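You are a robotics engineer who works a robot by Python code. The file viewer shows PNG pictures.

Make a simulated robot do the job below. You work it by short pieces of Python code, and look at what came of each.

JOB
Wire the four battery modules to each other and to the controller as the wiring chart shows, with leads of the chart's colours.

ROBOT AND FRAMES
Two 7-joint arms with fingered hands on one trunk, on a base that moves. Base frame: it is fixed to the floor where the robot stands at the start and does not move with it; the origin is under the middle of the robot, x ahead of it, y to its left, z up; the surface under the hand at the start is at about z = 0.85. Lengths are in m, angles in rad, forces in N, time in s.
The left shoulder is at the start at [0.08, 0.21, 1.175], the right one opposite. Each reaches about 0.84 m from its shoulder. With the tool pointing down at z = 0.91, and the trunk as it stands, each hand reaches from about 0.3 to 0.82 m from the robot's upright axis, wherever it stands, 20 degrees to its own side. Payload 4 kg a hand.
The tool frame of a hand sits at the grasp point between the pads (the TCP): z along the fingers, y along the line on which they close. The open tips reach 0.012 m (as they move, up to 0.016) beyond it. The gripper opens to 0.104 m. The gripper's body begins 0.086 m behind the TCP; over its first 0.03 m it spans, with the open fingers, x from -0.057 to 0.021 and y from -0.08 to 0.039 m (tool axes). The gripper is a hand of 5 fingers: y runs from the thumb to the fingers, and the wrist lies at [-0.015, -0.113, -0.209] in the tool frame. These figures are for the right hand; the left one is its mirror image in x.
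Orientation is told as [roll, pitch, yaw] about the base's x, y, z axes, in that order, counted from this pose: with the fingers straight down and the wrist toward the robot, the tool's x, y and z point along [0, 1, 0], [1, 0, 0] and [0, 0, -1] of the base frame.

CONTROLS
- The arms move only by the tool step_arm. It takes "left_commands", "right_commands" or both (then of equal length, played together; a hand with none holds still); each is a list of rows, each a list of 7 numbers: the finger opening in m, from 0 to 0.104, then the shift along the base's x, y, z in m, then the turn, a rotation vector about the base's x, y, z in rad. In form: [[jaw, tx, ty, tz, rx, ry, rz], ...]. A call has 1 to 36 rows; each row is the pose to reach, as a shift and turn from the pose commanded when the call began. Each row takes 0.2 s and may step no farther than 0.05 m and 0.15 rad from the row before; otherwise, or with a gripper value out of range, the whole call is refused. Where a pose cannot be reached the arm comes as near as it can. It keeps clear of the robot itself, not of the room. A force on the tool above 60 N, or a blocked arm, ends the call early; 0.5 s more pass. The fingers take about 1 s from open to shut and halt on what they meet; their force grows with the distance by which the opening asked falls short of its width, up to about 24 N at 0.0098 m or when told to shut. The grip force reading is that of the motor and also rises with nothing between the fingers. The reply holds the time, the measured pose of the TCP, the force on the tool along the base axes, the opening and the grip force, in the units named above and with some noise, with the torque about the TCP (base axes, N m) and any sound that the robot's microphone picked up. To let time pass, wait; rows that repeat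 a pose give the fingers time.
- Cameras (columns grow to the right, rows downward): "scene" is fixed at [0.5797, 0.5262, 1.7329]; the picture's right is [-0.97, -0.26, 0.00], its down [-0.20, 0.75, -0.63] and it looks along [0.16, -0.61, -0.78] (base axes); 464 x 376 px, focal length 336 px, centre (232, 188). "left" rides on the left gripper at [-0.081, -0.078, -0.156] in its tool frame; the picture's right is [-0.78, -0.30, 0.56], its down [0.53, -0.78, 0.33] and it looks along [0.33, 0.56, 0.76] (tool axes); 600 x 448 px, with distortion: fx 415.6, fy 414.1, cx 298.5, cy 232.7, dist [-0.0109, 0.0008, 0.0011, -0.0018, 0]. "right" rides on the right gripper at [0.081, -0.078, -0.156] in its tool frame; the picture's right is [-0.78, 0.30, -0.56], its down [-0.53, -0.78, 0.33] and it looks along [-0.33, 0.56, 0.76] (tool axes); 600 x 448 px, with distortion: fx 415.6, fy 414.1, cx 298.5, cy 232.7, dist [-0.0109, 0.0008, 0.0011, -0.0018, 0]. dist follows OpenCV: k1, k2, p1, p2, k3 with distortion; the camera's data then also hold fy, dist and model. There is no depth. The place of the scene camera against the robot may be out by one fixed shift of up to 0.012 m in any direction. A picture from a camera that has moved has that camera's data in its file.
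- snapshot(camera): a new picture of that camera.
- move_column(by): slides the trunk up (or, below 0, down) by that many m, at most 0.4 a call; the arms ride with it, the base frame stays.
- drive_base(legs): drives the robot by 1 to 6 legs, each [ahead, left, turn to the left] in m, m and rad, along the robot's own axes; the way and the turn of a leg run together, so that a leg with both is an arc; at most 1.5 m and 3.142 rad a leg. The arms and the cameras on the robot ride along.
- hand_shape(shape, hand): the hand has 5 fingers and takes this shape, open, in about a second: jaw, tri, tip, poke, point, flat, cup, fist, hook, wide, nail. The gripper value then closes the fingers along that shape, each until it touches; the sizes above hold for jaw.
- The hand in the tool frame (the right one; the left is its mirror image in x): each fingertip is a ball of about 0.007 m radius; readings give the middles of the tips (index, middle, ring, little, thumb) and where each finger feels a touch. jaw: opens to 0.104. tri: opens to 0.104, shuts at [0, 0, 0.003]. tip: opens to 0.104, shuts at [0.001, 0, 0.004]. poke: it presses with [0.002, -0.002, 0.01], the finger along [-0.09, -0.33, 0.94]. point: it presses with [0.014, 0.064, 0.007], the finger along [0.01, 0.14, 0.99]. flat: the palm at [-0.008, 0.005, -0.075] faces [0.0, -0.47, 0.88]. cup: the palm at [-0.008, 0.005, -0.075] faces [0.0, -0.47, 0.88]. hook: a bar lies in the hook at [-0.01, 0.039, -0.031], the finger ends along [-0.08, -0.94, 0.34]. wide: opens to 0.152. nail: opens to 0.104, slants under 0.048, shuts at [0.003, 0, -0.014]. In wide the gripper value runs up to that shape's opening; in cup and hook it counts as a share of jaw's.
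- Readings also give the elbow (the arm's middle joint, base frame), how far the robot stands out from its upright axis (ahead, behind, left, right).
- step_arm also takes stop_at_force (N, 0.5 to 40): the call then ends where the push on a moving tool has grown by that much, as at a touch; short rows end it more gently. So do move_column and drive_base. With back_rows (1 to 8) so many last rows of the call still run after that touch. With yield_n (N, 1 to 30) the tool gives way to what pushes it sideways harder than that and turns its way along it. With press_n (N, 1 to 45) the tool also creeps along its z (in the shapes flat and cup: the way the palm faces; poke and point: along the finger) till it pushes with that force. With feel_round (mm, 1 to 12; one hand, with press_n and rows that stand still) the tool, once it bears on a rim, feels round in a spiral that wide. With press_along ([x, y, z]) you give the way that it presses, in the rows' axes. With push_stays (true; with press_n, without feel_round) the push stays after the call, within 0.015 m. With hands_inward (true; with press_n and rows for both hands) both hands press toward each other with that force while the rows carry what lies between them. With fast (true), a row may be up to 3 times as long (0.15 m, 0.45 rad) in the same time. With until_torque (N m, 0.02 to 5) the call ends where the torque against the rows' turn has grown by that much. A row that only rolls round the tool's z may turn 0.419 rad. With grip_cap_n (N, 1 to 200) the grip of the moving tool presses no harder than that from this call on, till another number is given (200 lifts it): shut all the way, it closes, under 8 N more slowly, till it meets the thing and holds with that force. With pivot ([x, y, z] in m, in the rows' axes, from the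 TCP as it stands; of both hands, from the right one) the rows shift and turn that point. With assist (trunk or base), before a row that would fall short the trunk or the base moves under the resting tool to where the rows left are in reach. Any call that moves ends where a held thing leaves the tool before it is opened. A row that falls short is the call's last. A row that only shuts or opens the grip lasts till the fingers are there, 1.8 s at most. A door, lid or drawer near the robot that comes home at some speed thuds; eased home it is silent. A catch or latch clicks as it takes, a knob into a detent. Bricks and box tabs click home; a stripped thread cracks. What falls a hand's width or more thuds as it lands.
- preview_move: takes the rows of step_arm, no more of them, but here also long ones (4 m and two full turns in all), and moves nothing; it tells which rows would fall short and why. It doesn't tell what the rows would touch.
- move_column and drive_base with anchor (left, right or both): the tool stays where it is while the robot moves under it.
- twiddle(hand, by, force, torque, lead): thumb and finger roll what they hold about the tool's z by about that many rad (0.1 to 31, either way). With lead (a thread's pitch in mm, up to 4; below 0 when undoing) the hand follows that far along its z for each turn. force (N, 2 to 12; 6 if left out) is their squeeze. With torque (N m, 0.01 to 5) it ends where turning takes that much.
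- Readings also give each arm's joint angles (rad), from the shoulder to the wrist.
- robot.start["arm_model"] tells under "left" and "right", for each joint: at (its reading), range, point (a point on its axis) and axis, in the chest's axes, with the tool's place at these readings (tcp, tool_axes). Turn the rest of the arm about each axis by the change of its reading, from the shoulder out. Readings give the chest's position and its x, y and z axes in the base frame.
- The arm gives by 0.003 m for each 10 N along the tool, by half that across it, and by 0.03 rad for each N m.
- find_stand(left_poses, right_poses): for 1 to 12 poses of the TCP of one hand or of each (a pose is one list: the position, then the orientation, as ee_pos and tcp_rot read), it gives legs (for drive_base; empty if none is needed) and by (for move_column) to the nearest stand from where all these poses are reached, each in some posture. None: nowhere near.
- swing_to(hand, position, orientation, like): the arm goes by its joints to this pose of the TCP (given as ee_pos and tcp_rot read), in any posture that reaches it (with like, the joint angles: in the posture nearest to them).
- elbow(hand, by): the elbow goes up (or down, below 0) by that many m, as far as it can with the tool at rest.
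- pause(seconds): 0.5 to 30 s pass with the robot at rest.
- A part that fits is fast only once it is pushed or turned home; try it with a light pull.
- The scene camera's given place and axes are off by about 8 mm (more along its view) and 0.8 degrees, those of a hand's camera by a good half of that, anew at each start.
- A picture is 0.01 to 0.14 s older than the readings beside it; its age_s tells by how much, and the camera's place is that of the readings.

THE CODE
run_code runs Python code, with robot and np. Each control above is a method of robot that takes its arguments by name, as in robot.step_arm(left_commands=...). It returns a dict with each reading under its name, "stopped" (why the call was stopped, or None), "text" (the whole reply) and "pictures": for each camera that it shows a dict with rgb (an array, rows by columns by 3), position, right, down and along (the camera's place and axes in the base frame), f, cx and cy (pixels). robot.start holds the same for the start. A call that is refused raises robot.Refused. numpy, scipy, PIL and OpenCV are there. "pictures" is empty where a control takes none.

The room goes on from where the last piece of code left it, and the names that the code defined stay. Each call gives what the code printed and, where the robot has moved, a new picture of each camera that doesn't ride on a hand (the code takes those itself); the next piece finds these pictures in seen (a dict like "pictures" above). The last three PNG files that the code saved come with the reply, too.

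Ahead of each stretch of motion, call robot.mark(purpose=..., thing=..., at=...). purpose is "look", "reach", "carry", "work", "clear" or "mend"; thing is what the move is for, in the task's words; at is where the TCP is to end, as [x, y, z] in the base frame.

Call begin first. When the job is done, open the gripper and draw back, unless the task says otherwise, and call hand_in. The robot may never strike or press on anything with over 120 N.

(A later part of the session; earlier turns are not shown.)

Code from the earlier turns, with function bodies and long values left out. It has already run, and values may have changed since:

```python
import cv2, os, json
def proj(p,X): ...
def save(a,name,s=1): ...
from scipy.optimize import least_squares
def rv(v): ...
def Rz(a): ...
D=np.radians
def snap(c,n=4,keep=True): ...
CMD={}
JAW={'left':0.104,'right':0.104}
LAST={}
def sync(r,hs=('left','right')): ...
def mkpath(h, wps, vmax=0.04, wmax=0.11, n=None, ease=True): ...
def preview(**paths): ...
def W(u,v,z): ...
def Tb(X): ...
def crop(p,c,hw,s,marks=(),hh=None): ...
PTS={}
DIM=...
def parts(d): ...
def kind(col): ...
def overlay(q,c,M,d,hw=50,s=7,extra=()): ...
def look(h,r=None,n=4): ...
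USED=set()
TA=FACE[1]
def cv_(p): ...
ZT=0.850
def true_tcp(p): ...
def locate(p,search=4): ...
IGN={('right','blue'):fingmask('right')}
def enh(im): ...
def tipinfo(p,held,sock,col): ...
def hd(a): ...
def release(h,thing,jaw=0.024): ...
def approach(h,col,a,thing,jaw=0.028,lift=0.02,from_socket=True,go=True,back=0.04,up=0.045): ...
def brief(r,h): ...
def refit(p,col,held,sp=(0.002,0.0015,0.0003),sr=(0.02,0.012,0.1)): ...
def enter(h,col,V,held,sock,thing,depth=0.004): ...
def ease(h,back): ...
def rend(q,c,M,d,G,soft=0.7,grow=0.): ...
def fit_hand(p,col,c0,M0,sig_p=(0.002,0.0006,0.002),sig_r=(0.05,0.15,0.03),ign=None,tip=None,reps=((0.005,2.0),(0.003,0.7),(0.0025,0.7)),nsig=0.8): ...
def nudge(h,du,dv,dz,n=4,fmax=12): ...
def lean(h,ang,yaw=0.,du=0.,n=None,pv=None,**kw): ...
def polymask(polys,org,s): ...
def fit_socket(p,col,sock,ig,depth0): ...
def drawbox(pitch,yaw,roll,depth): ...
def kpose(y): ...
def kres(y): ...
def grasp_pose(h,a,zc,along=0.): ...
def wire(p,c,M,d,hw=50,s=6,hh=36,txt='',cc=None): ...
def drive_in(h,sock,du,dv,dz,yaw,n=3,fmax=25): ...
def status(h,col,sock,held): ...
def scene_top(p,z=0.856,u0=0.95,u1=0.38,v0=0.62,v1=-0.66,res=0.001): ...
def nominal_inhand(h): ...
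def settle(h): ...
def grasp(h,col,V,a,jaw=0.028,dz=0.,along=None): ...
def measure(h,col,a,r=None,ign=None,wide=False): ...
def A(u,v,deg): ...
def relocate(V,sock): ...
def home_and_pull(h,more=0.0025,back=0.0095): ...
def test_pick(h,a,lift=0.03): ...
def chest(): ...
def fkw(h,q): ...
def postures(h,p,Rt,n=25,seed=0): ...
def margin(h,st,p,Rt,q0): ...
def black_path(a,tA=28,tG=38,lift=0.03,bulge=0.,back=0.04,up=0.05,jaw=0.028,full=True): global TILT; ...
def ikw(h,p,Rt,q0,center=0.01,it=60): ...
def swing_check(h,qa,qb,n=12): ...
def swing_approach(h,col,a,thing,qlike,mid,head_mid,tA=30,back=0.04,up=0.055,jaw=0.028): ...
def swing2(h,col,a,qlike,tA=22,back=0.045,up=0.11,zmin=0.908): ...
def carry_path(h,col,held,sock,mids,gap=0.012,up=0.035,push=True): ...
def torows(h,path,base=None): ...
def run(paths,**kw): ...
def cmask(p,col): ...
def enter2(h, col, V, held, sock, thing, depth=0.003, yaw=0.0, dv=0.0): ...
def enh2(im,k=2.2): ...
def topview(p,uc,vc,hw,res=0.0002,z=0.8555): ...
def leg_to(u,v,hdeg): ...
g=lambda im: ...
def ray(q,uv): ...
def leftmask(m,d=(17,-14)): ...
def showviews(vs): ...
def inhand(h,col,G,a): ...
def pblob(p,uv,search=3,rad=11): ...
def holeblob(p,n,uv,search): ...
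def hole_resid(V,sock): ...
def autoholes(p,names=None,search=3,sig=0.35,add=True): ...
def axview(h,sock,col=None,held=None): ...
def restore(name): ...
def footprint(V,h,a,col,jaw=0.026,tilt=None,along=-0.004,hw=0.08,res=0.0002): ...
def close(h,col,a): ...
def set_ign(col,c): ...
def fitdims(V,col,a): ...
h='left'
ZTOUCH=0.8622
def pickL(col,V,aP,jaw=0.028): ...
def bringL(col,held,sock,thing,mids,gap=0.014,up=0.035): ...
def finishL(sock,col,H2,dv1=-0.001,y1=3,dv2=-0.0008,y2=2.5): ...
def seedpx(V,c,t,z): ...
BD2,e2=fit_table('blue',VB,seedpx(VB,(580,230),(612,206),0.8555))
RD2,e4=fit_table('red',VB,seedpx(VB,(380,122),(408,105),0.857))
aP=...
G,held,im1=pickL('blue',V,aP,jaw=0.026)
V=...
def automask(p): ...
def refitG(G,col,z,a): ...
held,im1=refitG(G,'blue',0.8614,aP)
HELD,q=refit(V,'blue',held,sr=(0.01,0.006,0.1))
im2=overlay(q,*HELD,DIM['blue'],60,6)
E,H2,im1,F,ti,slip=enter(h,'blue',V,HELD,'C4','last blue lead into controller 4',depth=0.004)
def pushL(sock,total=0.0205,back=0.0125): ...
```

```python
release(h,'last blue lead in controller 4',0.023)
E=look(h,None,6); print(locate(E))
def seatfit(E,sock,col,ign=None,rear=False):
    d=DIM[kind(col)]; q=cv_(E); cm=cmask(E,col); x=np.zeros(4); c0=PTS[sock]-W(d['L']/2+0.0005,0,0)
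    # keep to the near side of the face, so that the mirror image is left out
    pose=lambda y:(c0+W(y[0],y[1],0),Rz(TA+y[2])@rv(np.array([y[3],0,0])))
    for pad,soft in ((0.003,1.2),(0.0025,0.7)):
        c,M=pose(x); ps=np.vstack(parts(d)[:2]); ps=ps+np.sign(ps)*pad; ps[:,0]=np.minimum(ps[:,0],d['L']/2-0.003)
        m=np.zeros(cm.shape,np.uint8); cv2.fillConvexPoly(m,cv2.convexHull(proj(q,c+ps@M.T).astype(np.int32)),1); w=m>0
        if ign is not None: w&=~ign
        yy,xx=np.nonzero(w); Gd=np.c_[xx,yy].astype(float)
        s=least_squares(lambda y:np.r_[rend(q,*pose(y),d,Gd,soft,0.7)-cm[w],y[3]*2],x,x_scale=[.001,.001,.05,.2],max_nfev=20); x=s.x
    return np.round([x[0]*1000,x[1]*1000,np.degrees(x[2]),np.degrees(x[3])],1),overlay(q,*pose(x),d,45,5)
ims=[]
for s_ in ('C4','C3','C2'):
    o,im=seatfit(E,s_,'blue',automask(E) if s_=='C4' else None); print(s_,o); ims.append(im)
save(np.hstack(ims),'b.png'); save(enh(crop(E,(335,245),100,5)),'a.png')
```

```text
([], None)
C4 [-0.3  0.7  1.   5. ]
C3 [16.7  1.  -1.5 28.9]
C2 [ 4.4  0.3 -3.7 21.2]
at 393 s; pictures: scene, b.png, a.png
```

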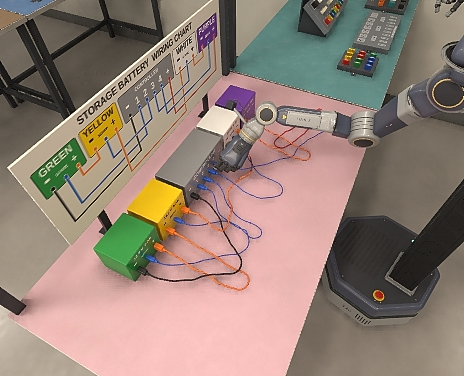

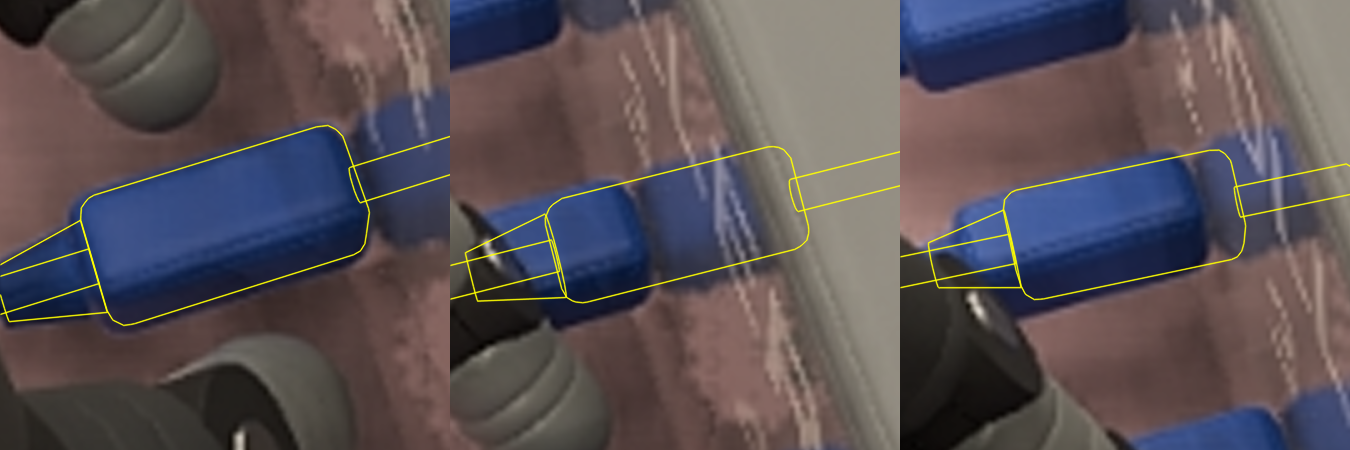

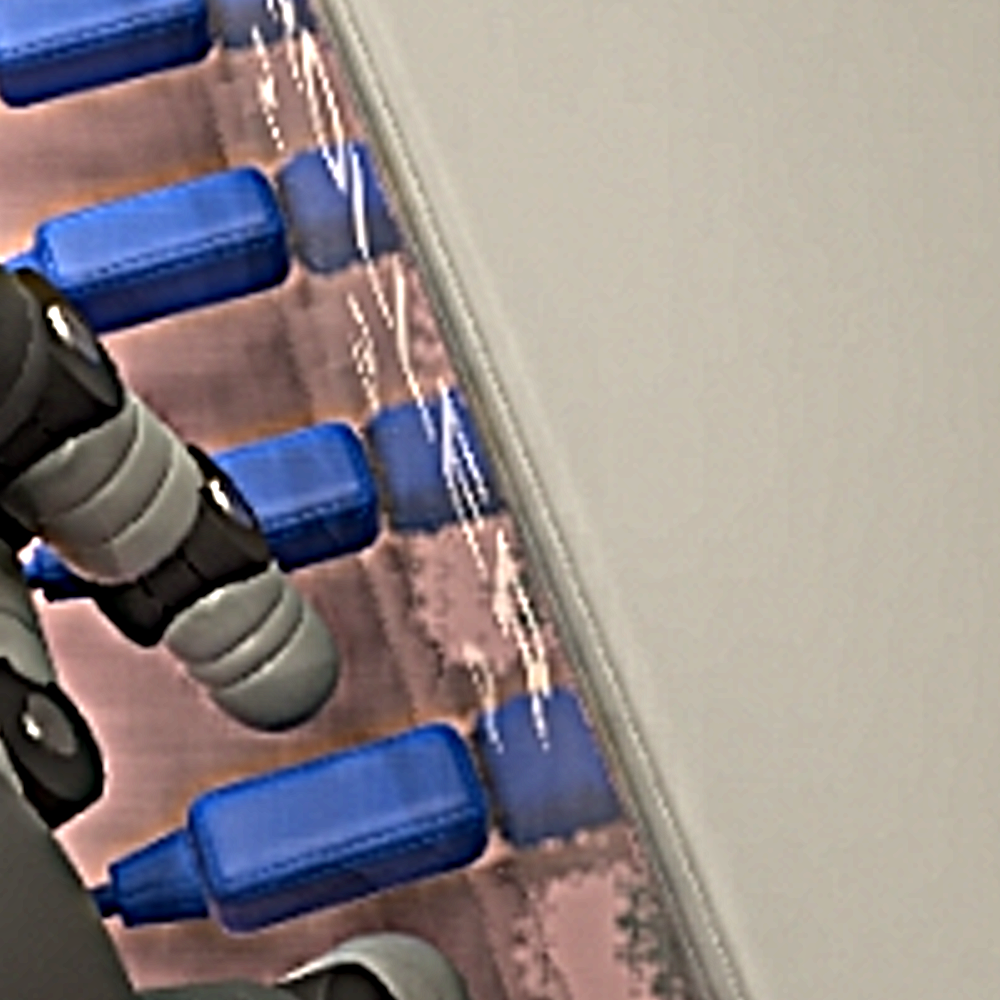

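```python
out=approach(h,'blue',BD2,'last blue lead, second plug',lift=0.06,back=0.04,up=0.045)
if out: V,aP=out; save(footprint(V,h,aP,'blue',along=-0.002),'b.png'); print(Tb(LAST['left_elbow']))
```

```text
22 every row is in reach
pos [ 0.5428 -0.4115  0.9058] F [ 0.2  0.1 -0.2] w 0.0263 gf 0.1 q [-0.684, -0.188, 0.469, 1.974, 0.529, -1.164, 0.19] elbow z 0.9951 t 398.2
holes 0 None
plug [ 0.5404 -0.4476] -136.48737148173134 moved [ 16.1  -1.9 -18.6] err 0.106
[ 0.2575 -0.1152  0.9951]
at 398 s; pictures: scene, a.png, b.png
```

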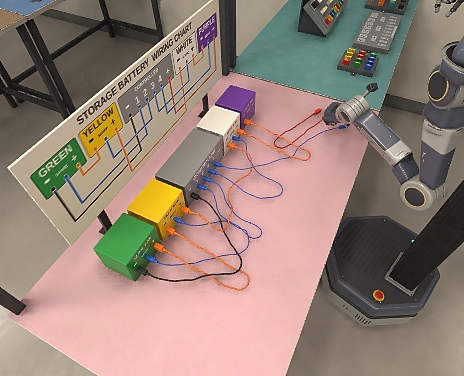

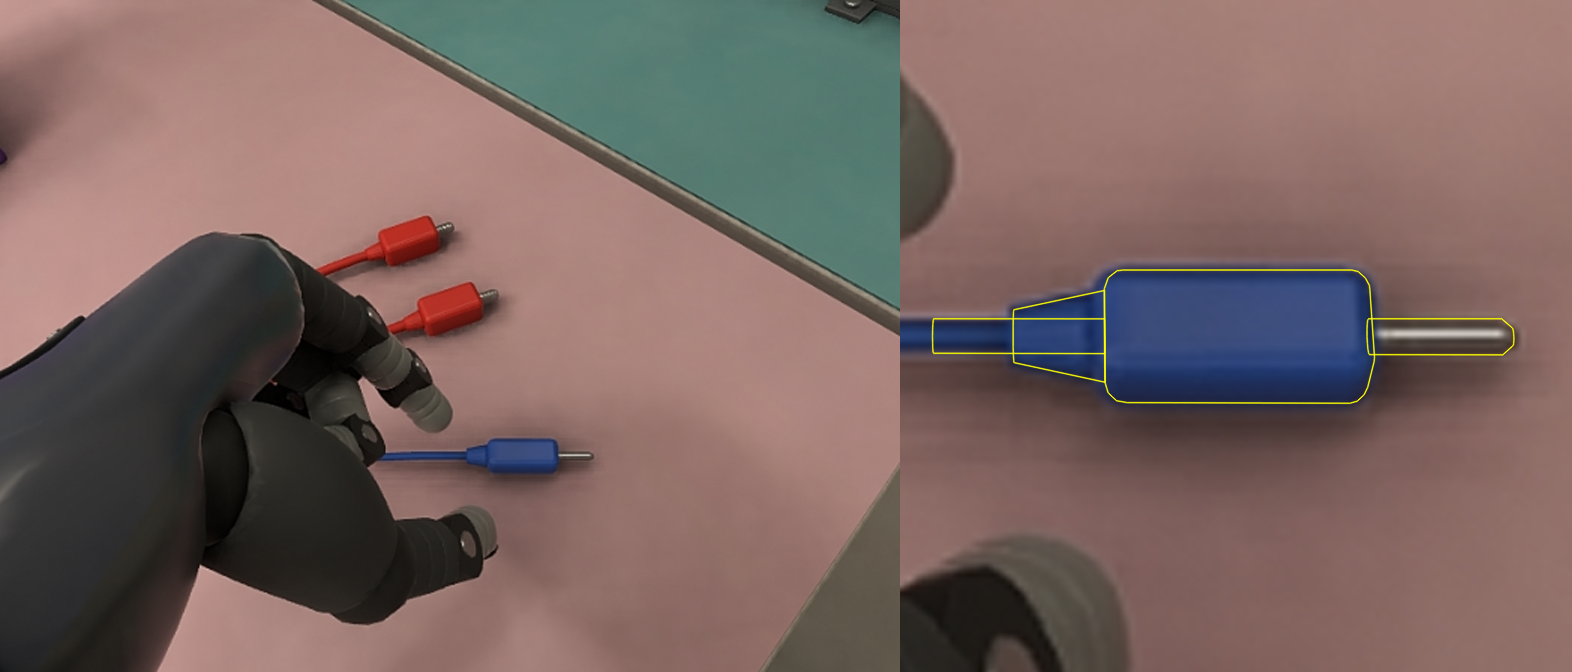

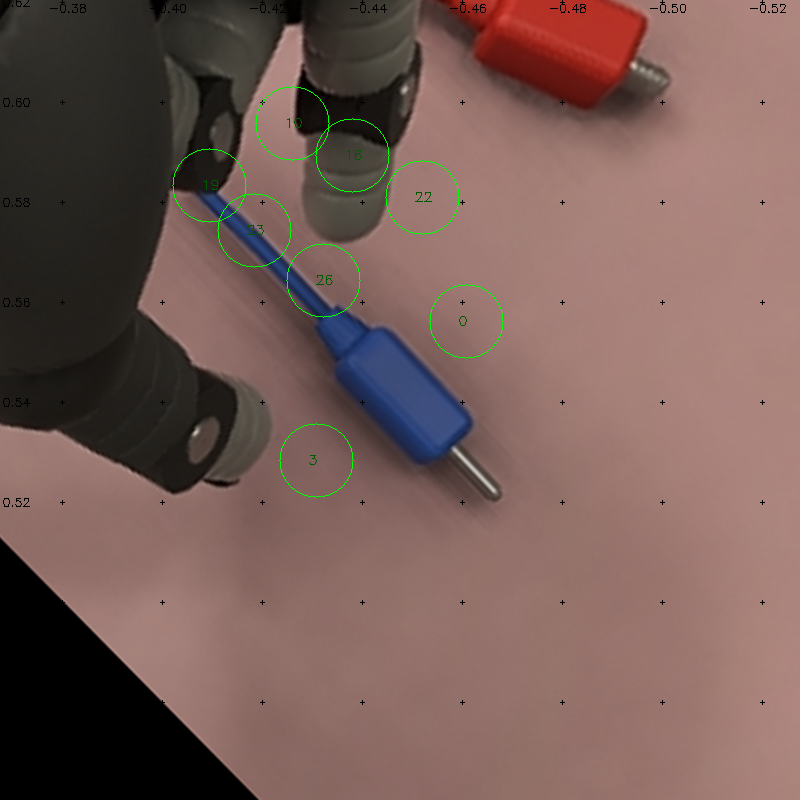

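```python
def pickL(col,V,aP,jaw=0.026,along=None):
    h='left'; along=(-0.004 if col!='blue' else -0.003) if along is None else along
    pg,Rg=grasp_pose(h,aP,0.86,along); pg[2]=ZTOUCH
    off=CMD[h][0]-true_tcp(V)[0]; off=np.clip(off,-0.0015,0.0015)*0.5+Rg[:,1]*0.0006; off[2]=0
    path=mkpath(h,[(pg+off-hd(aP[2])*0.004+np.array([0,0,0.018]),Rg,jaw),(pg+off+np.array([0,0,0.002]),Rg,jaw)],vmax=0.022)+[(pg+off,Rg,jaw)]
    t=preview(left=path); assert 'every row' in t,t
    r=run({h:path})
    r=robot.step_arm(left_commands=[[0,0,0,0,0,0,0]]); JAW[h]=0; sync(r,()); brief(r,h); settle(h)
    G=look(h,r,4); z0=CMD[h][0][2]-0.001; z=np.mean([G['tp'][2],z0,z0,r['left_ee_pos'][2]-0.0005]); print('z',round(z,4),G['tp'][2].round(4))
    held,im=refitG(G,col,z,aP); IGN[(h,kind(col))]=automask(G)
    return G,held,im
def at_socket(h,col,held,sock,r=None):
    V=look(h,r,6); was=sock in USED; USED.add(sock); print(locate(V))
    if not was: USED.discard(sock)
    IGN[(h,kind(col))]=automask(V)
    held,q=refit(V,col,held,sr=(0.01,0.006,0.1)); print('tip',tipinfo(V,held,sock,col))
    return V,held,overlay(q,*held,DIM[kind(col)],60,6,extra=[proj(cv_(V),PTS[sock])])
G,held,im1=pickL('blue',V,aP)
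assert 0.003<LAST['left_grip_width']<0.012
V,HELD,im2=bringL('blue',held,'PS','last blue lead to purple SENSE',[(0.59,-0.385,0.94,-105,31),(0.68,-0.335,0.96,-58,31),(0.765,-0.32,0.94,-14,31)],gap=0.016)
if V is not None: save(V['rgb'],'a.png',1.5); save(np.hstack([im1,im2]),'b.png'); p=snap('scene',6); save(scene_top(p),'c.png')
else: save(im1,'b.png')
```

```text
pos [ 0.5445 -0.4458  0.8627] F [ 0.9 -0.6  2.7] w 0.0037 gf 24.1 q [-0.675, 0.007, 0.511, 1.676, 0.667, -1.269, -0.244] elbow z 0.9891 t 401.3
   left_touch: [[-0.0005, 0.0062, 0.0048], -, -, -, [0.0002, -0.0054, 0.0028]]
z 0.8618 0.8625
  grow 0.8   grow 0.79 in hand [-0.      0.0012  0.0073] tips in plug frame [-0.0011  0.0089  0.0029] [-0.0023 -0.0109  0.004 ]
23 every row is in reach
pos [ 0.8328 -0.3184  0.8954] F [-0.   0.2  0.1] w 0.0033 gf 11.0 q [-0.499, 0.735, 0.452, 0.897, -1.065, -1.447, 2.262] elbow z 1.0529 t 406.4
   left_touch: [[-0.0018, 0.0058, 0.0053], -, -, -, [-0.0015, -0.006, 0.0026]]
([('P+', [0.0, 0.1])], array([-0.7, -3.5, -0.4,  0. ,  0.1, -0.3]))
  grow 0.42 in hand [-0.001   0.001   0.0079] [ 1.1 -0.2  0. ] [ 0.1  0.  -2.4]
tip (array([-15.6,  -1.4,  -1.4]), array([-1.5, -0.1]))
at 406 s; pictures: scene, a.png, b.png, c.png
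```

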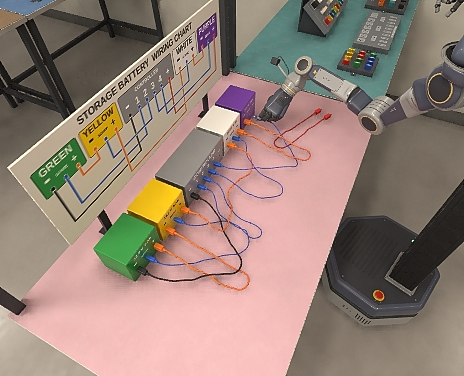

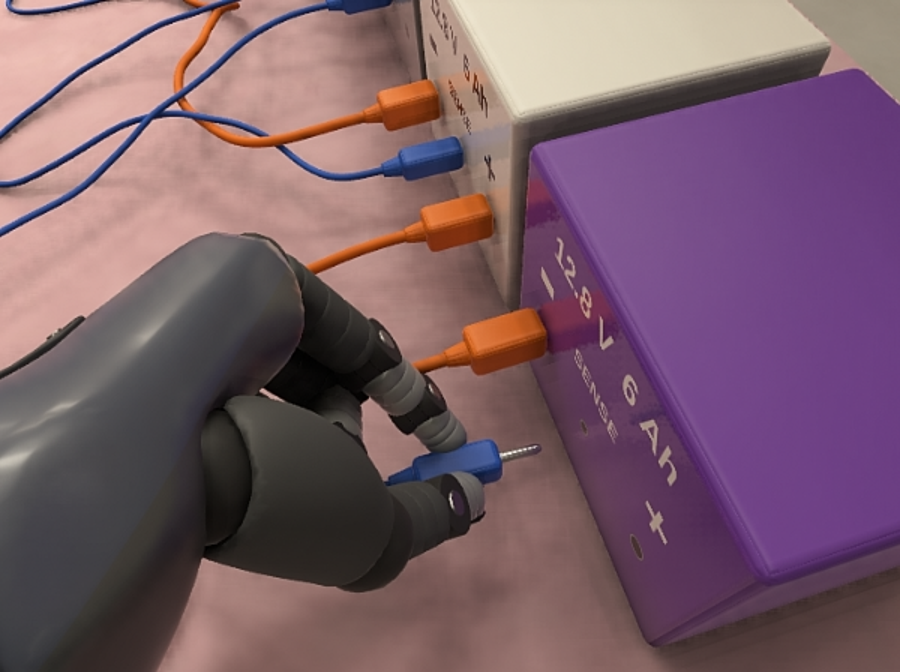

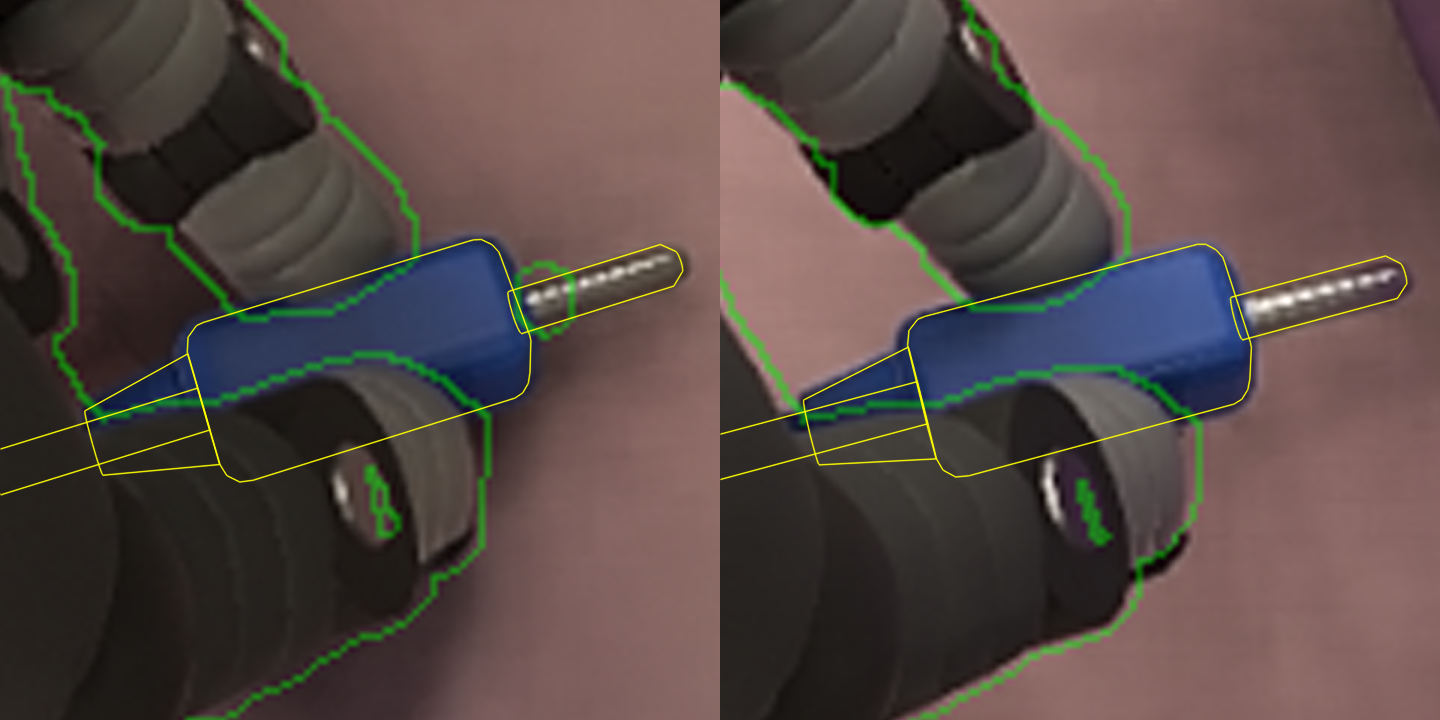

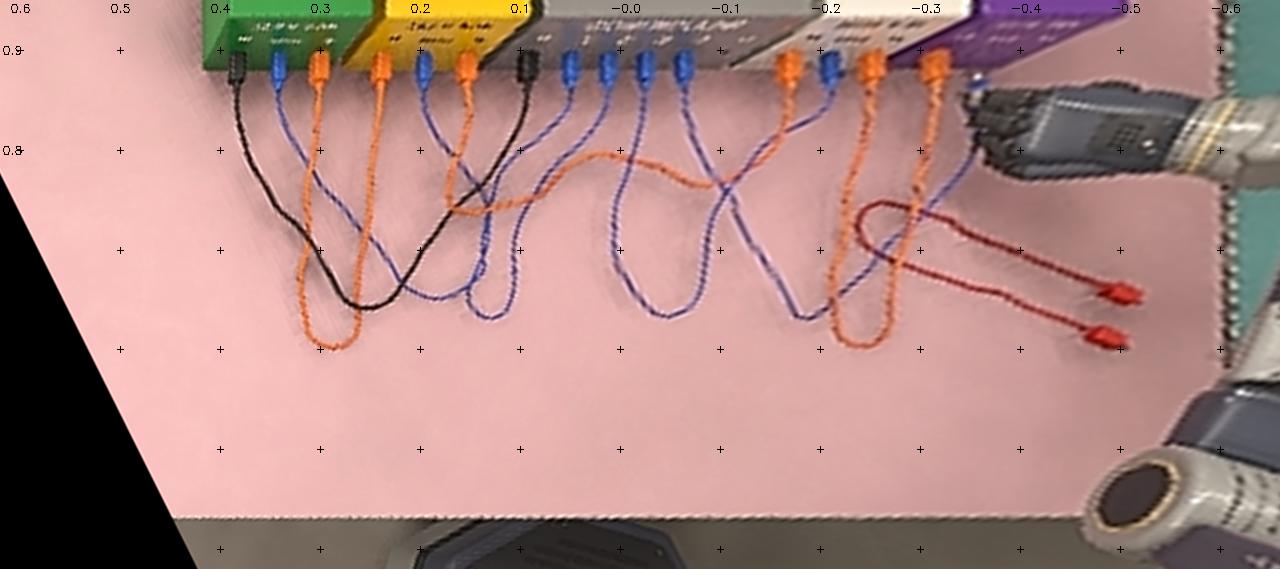

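```python
relocate(V,'PS'); print(tipinfo(V,HELD,'PS','blue'))
E,H2,im1,F,ti,slip=enter(h,'blue',V,HELD,'PS','last blue lead into purple SENSE',depth=0.004)
i0=axview(h,'PS','blue',H2); print(F,slip)
if F[0]>-2.6 and slip>-0.0007 and ti[0][0]>2.0:
    ok=pushL('PS'); i0=np.vstack([i0,axview(h,'PS')])
save(i0,'a.png',0.8)
```

```text
target hole [0.7 0.4] 0.68 37
view offset [-0.9 -3.4  0.  -0.   0.  -0.1] left [-0.4 -0.2]
(array([-15.7,  -1.4,  -1.2]), array([-1.5, -0.1]))
pos [ 0.8523 -0.3168  0.8957] F [-2.8  0.4  0.1] w 0.0037 gf 11.1 q [-0.445, 0.815, 0.443, 0.764, -1.091, -1.426, 2.307] elbow z 1.0664 t 408.2
   left_touch: [[-0.0006, 0.0069, 0.0051], -, -, -, [0.0004, -0.0048, 0.0028]]
  grow 0.64 in hand [-0.0004  0.0011  0.0075] [-0.7  0.1  0. ] [0.1 0.1 1.5]
tip (array([1.4, 2. , 0.8]), array([ 1.5, -0.3]))
  grow 0.7 in hand [-0.0004  0.001   0.0074] [-0. -0.  0.] [0.2 0.1 0.1]
holes 1 tip (array([2.7, 0.3, 0.8]), array([ 1.6, -0.4]))
tips [-0.0008, 0.0112, 0.0051] [0.0001, -0.0103, 0.0032] torque [ 0.002  -0.0098  0.02  ]
[-2.8448  0.4442  0.1   ] -0.0007132371102288249
at 408 s; pictures: scene, a.png
```

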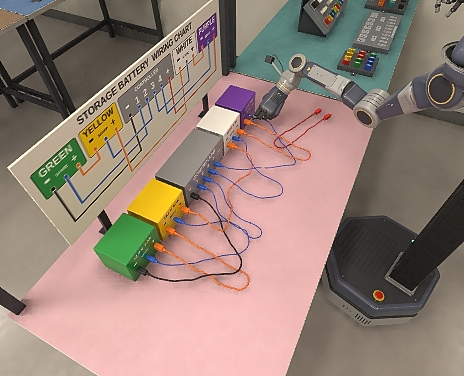

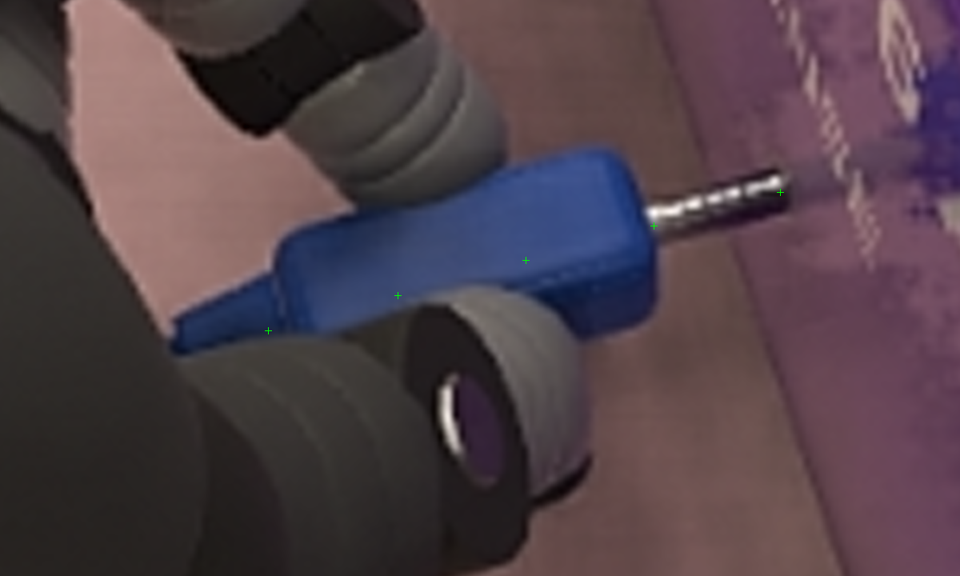

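```python
ok=pushL('PS',total=0.021,back=0.0125); save(axview(h,'PS'),'a.png',0.8)
```

```text
pos [ 0.8655 -0.3173  0.8985] F [-16.3   1.7   3.3] w 0.0037 gf 24.0 q [-0.387, 0.909, 0.428, 0.592, -1.117, -1.412, 2.389] elbow z 1.0894 t 410.0
   left_touch: [[0.0001, 0.0086, 0.0052], -, -, -, [0.0027, -0.0039, 0.0012]]
   heard: snap
pos [ 0.8634 -0.3182  0.8956] F [3.2 1.5 0.2] w 0.0037 gf 23.9 q [-0.415, 0.869, 0.431, 0.665, -1.108, -1.424, 2.372] elbow z 1.0796 t 411.1
   left_touch: [[-0.0006, 0.0072, 0.0034], -, -, -, [-0.001, -0.0046, 0.0024]]
SEATED
tips [-0.0008, 0.0112, 0.0051] [-0.0007, -0.0108, 0.003] torque [ 0.0138 -0.0176 -0.04  ]
at 411 s; pictures: scene, a.png
```

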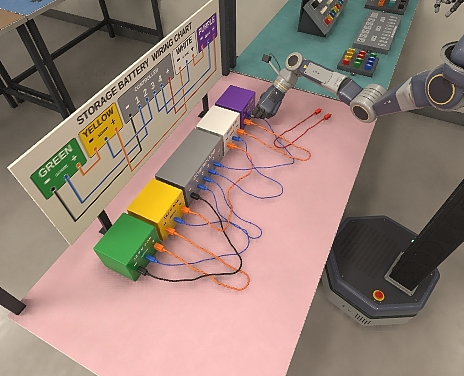

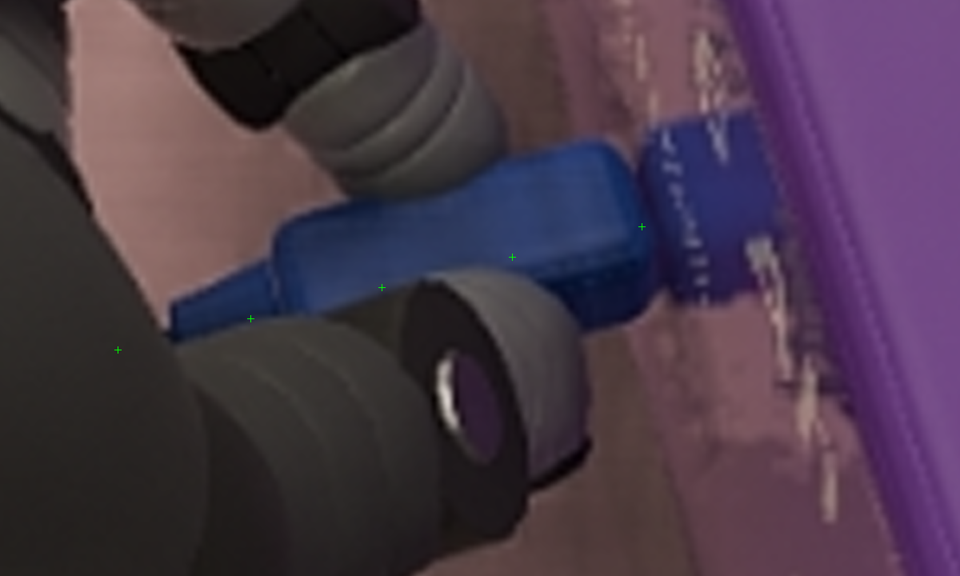

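```python
release(h,'last blue lead in purple SENSE',0.023); TILT=D(36)
out=approach(h,'red',RD2,'red lead, first plug',lift=0.03,back=0.04,up=0.046)
if out: V,aP=out; save(footprint(V,h,aP,'red'),'b.png')
```

```text
22 every row is in reach
pos [ 0.669  -0.4531  0.9078] F [0.1 0.1 0.2] w 0.0267 gf 0.1 q [-0.351, 0.246, 0.326, 1.552, 0.532, -1.213, 0.056] elbow z 0.9907 t 417.4
holes 0 None
plug [ 0.6525 -0.4944] -113.63149790780787 moved [-0.5 -2.8  0.1] err 0.093
at 417 s; pictures: scene, a.png, b.png
```

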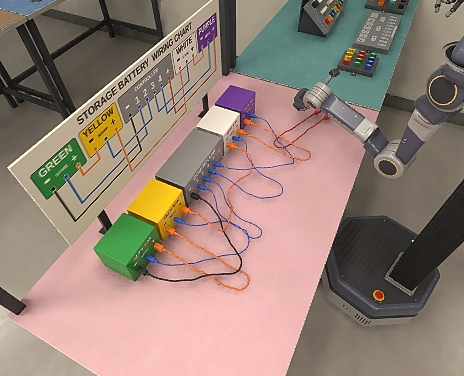

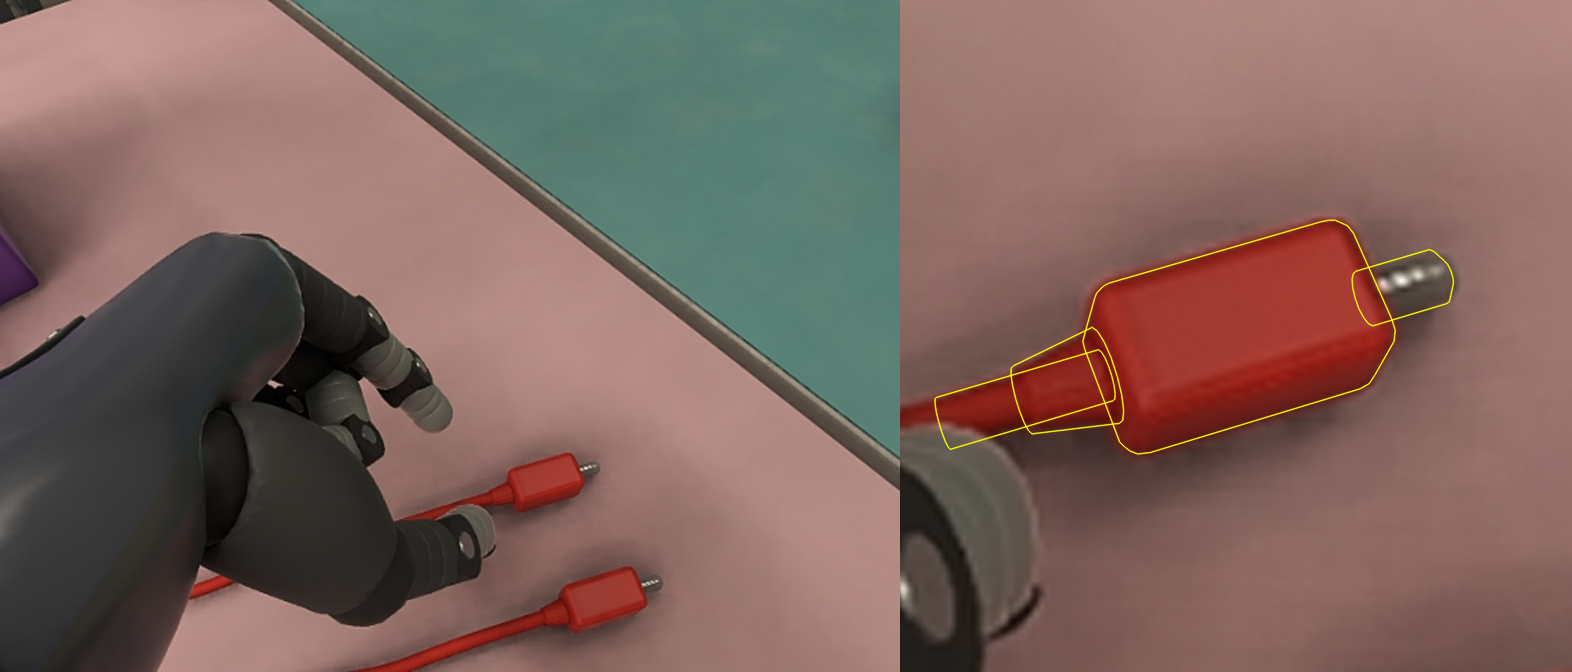

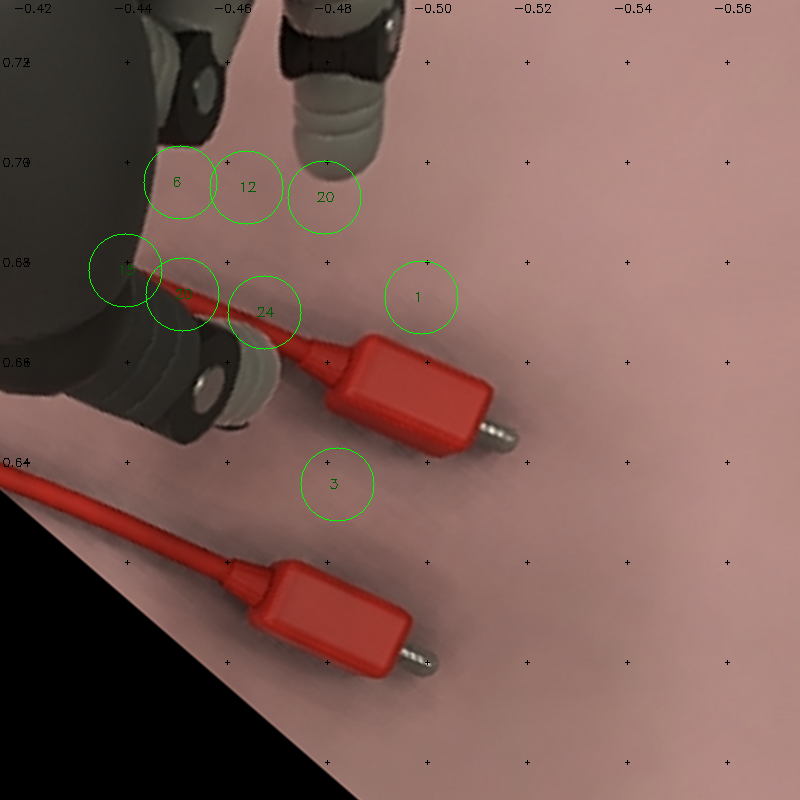

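```python
G,held,im1=pickL('red',V,aP,jaw=0.027,along=-0.0045)
assert 0.005<LAST['left_grip_width']<0.0145
V,HELD,im2=bringL('red',held,'P+','red lead to purple +',[(0.71,-0.45,0.925,-75,36),(0.775,-0.385,0.925,-25,36)],gap=0.014)
if V is not None: save(V['rgb'],'a.png',1.5); save(np.hstack([im1,im2]),'b.png'); p=snap('scene',6); save(scene_top(p),'c.png')
else: save(im1,'b.png')
```

```text
pos [ 0.6566 -0.4874  0.8618] F [-0.1  0.4  1.6] w 0.0092 gf 15.4 q [-0.424, 0.215, 0.283, 1.428, 0.52, -1.014, 0.087] elbow z 0.9881 t 420.2
   left_touch: [[-0.0003, 0.0083, 0.0045], -, -, -, [-0.001, -0.0069, 0.0034]]
z 0.8611 0.8606
  grow 0.94   grow 0.94 in hand [-0.0023  0.0005  0.0067] tips in plug frame [-0.0025  0.0105  0.0013] [-0.0038 -0.0119  0.0027]
20 every row is in reach
pos [ 0.8387 -0.357   0.8929] F [-0.8 -0.5  0.2] w 0.0097 gf 10.6 q [-0.531, 0.791, 0.41, 0.747, -1.121, -1.422, 2.456] elbow z 1.0596 t 424.7
   left_touch: [[-0.0008, 0.0086, 0.0043], -, -, -, [-0.0001, -0.0065, 0.0029]]
([], None)
  grow 0.67 in hand [-0.0024  0.0004  0.0068] [ 0.2 -0.1 -0. ] [-0.5 -0.  -0. ]
tip (array([-14.1,   0.2,  -2.3]), array([ 0.7, -0.1]))
at 425 s; pictures: scene, a.png, b.png, c.png
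```

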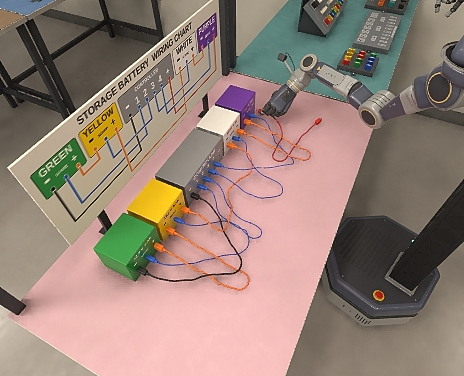

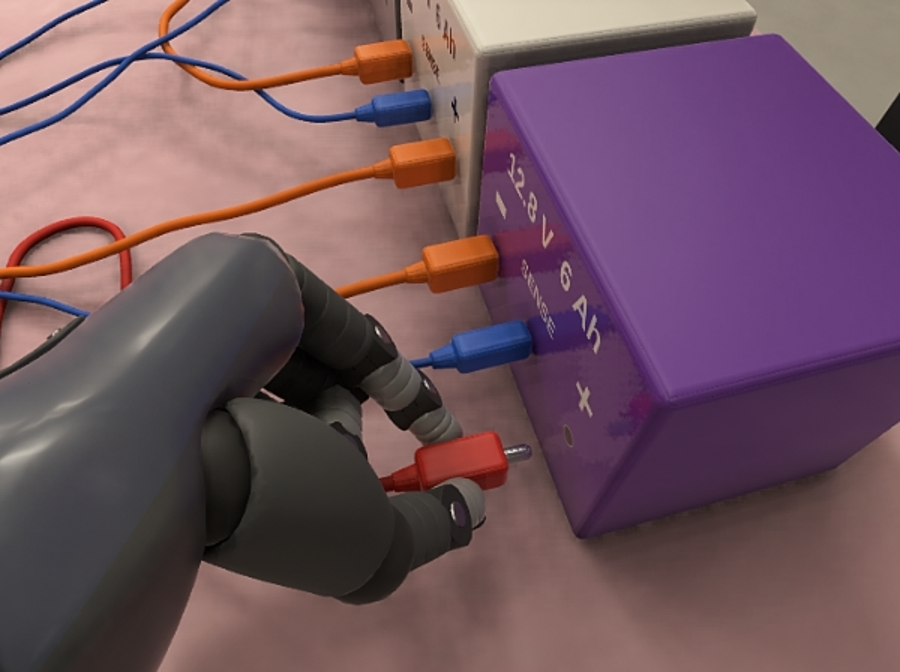

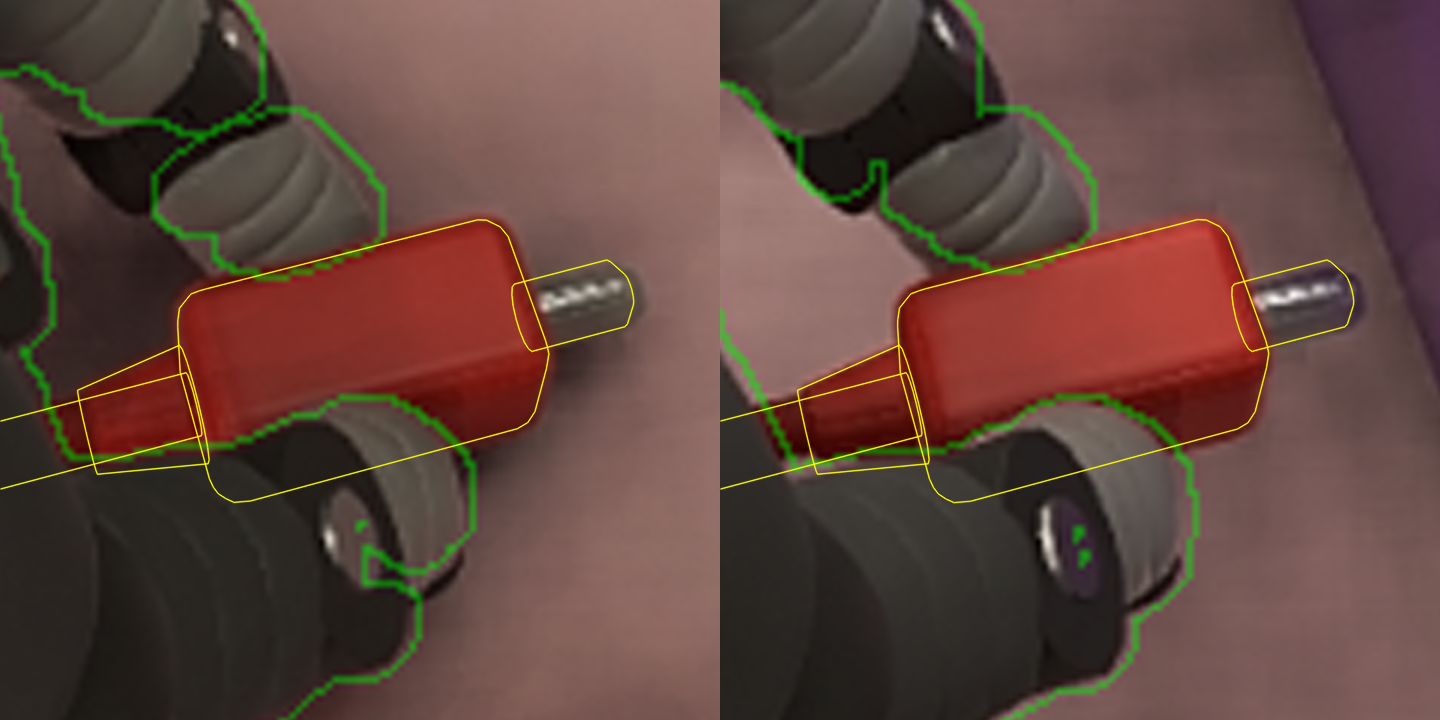

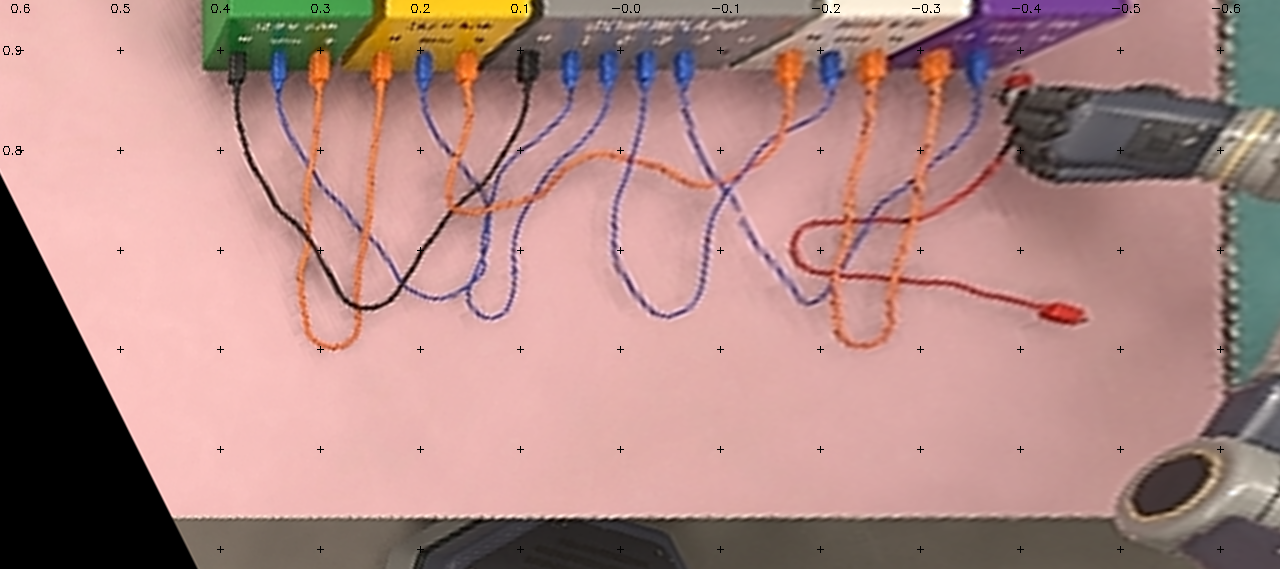

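```python
relocate(V,'P+'); print(tipinfo(V,HELD,'P+','red'),Tb(true_tcp(V)[0]),Tb(CMD[h][0]))
ih=enh(crop(V,proj(cv_(V),PTS['P+']),20,10,marks=[proj(cv_(V),PTS['P+'])])); save(ih,'b.png')
assert 'v' in V
E,H2,im1,F,ti,slip=enter(h,'red',V,HELD,'P+','red lead into purple +',depth=0.003)
save(axview(h,'P+','red',H2),'a.png',0.8); print(F,slip)
```

```text
target hole [-1.  -0.5] 0.74 79
view offset [ 0.4 -0.7 -0.  -0.  -0.  -0.1] left [0.1 0. ]
(array([-13.7,  -0.2,  -2.3]), array([ 0.7, -0.1])) [ 0.8381 -0.3578  0.8914] [ 0.8381 -0.3574  0.8937]
pos [ 0.8521 -0.3568  0.8943] F [-2.4  0.9  0.2] w 0.0098 gf 20.6 q [-0.492, 0.836, 0.4, 0.675, -1.127, -1.388, 2.452] elbow z 1.0716 t 426.6
   left_touch: [[-0.0014, 0.0081, 0.0037], -, -, -, [-0.0006, -0.0075, 0.0034]]
  grow 0.63 in hand [-0.0023  0.0005  0.0067] [-0.1  0.2 -0. ] [-1.5 -0.   3. ]
tip (array([ 0.8,  2.2, -0.5]), array([ 2.6, -0.2]))
  grow 0.55 in hand [-0.0023  0.0005  0.0068] [ 0.  0. -0.] [-1.2  0.  -0.1]
holes 0 tip (array([ 0.8,  2.2, -0.6]), array([ 2.5, -0.2]))
tips [-0.0014, 0.0125, 0.0039] [-0.0007, -0.0125, 0.004] torque [0.047  0.0197 0.01  ]
[-2.4341  0.9355  0.2   ] -0.00013593279853633538
at 427 s; pictures: scene, b.png, a.png
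```

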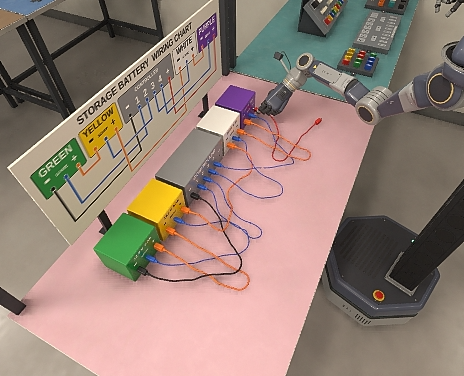

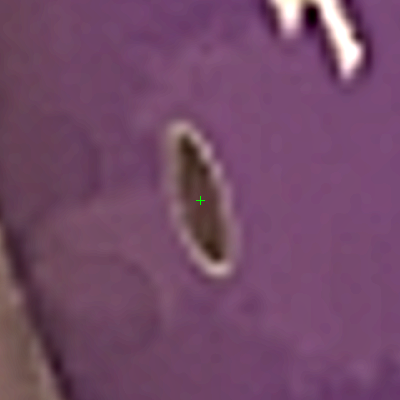

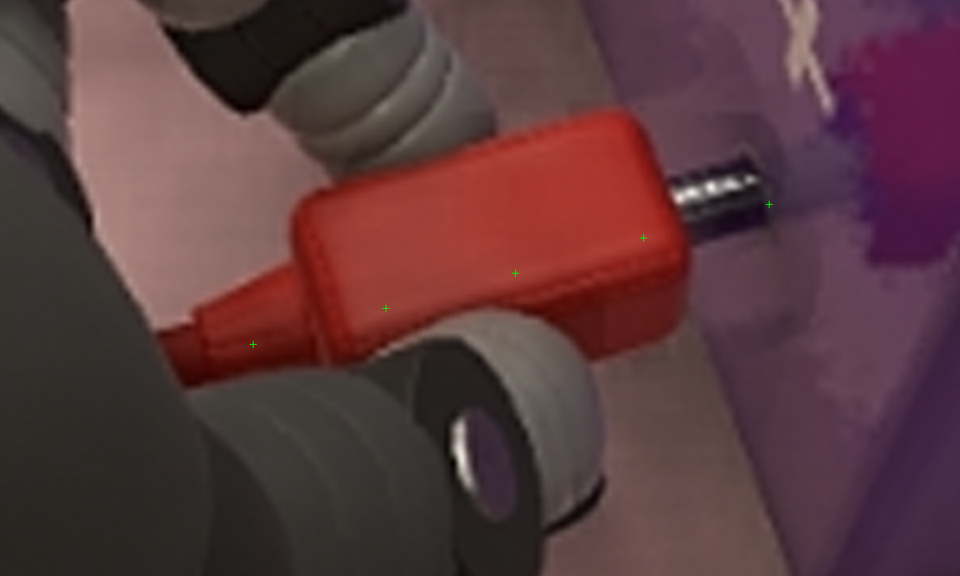

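```python
ok=finishL('P+','red',H2,dv1=-0.0008,y1=2.5,dv2=-0.0008,y2=2.0)
```

```text
pos [ 0.8571 -0.3576  0.8948] F [-10.1   1.1   0.3] w 0.0089 gf 23.7 q [-0.469, 0.89, 0.394, 0.574, -1.147, -1.403, 2.517] elbow z 1.0845 t 427.5
   left_touch: [[-0.0013, 0.0078, 0.0035], -, -, -, [0.001, -0.007, 0.0022]]
  grow 0.14 in hand [-0.0017  0.0013  0.0062] [-0.8  0.8  0.1] [-1.4 -0.1 -4.1]
holes 1 tip (array([1.2, 2.5, 0.5]), array([ 1.3, -0.1]))
tips [-0.0014, 0.0125, 0.0039] [0.0011, -0.0103, 0.0017] torque [-0.006   0.0294  0.02  ]
pos [ 0.8626 -0.3575  0.8956] F [-12.    3.    0.8] w 0.0088 gf 24.1 q [-0.44, 0.955, 0.389, 0.457, -1.162, -1.41, 2.585] elbow z 1.0961 t 428.5
   left_touch: [[-0.0009, 0.0082, 0.0042], -, -, -, [0.0026, -0.0052, 0.0024]]
   heard: snap
pos [ 0.8609 -0.3584  0.8951] F [ 0.1  1.9 -1.8] w 0.0088 gf 24.0 q [-0.457, 0.923, 0.389, 0.515, -1.155, -1.417, 2.567] elbow z 1.091 t 429.6
   left_touch: [[-0.0008, 0.0083, 0.0044], -, -, -, [-0.0015, -0.0074, 0.0023]]
  grow 0.95 in hand [-0.0076  0.001   0.0105] [6.4 0.3 0.1] [ 2.6  0.1 -7. ]
holes 0 tip (array([15.2,  1.4, -0.3]), array([ 0.1, -0.1]))
tips [-0.0014, 0.0125, 0.0039] [-0.002, -0.0108, 0.002] torque [ 0.0589 -0.0391  0.02  ]
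SEATED
at 430 s; pictures: scene, a.png
```

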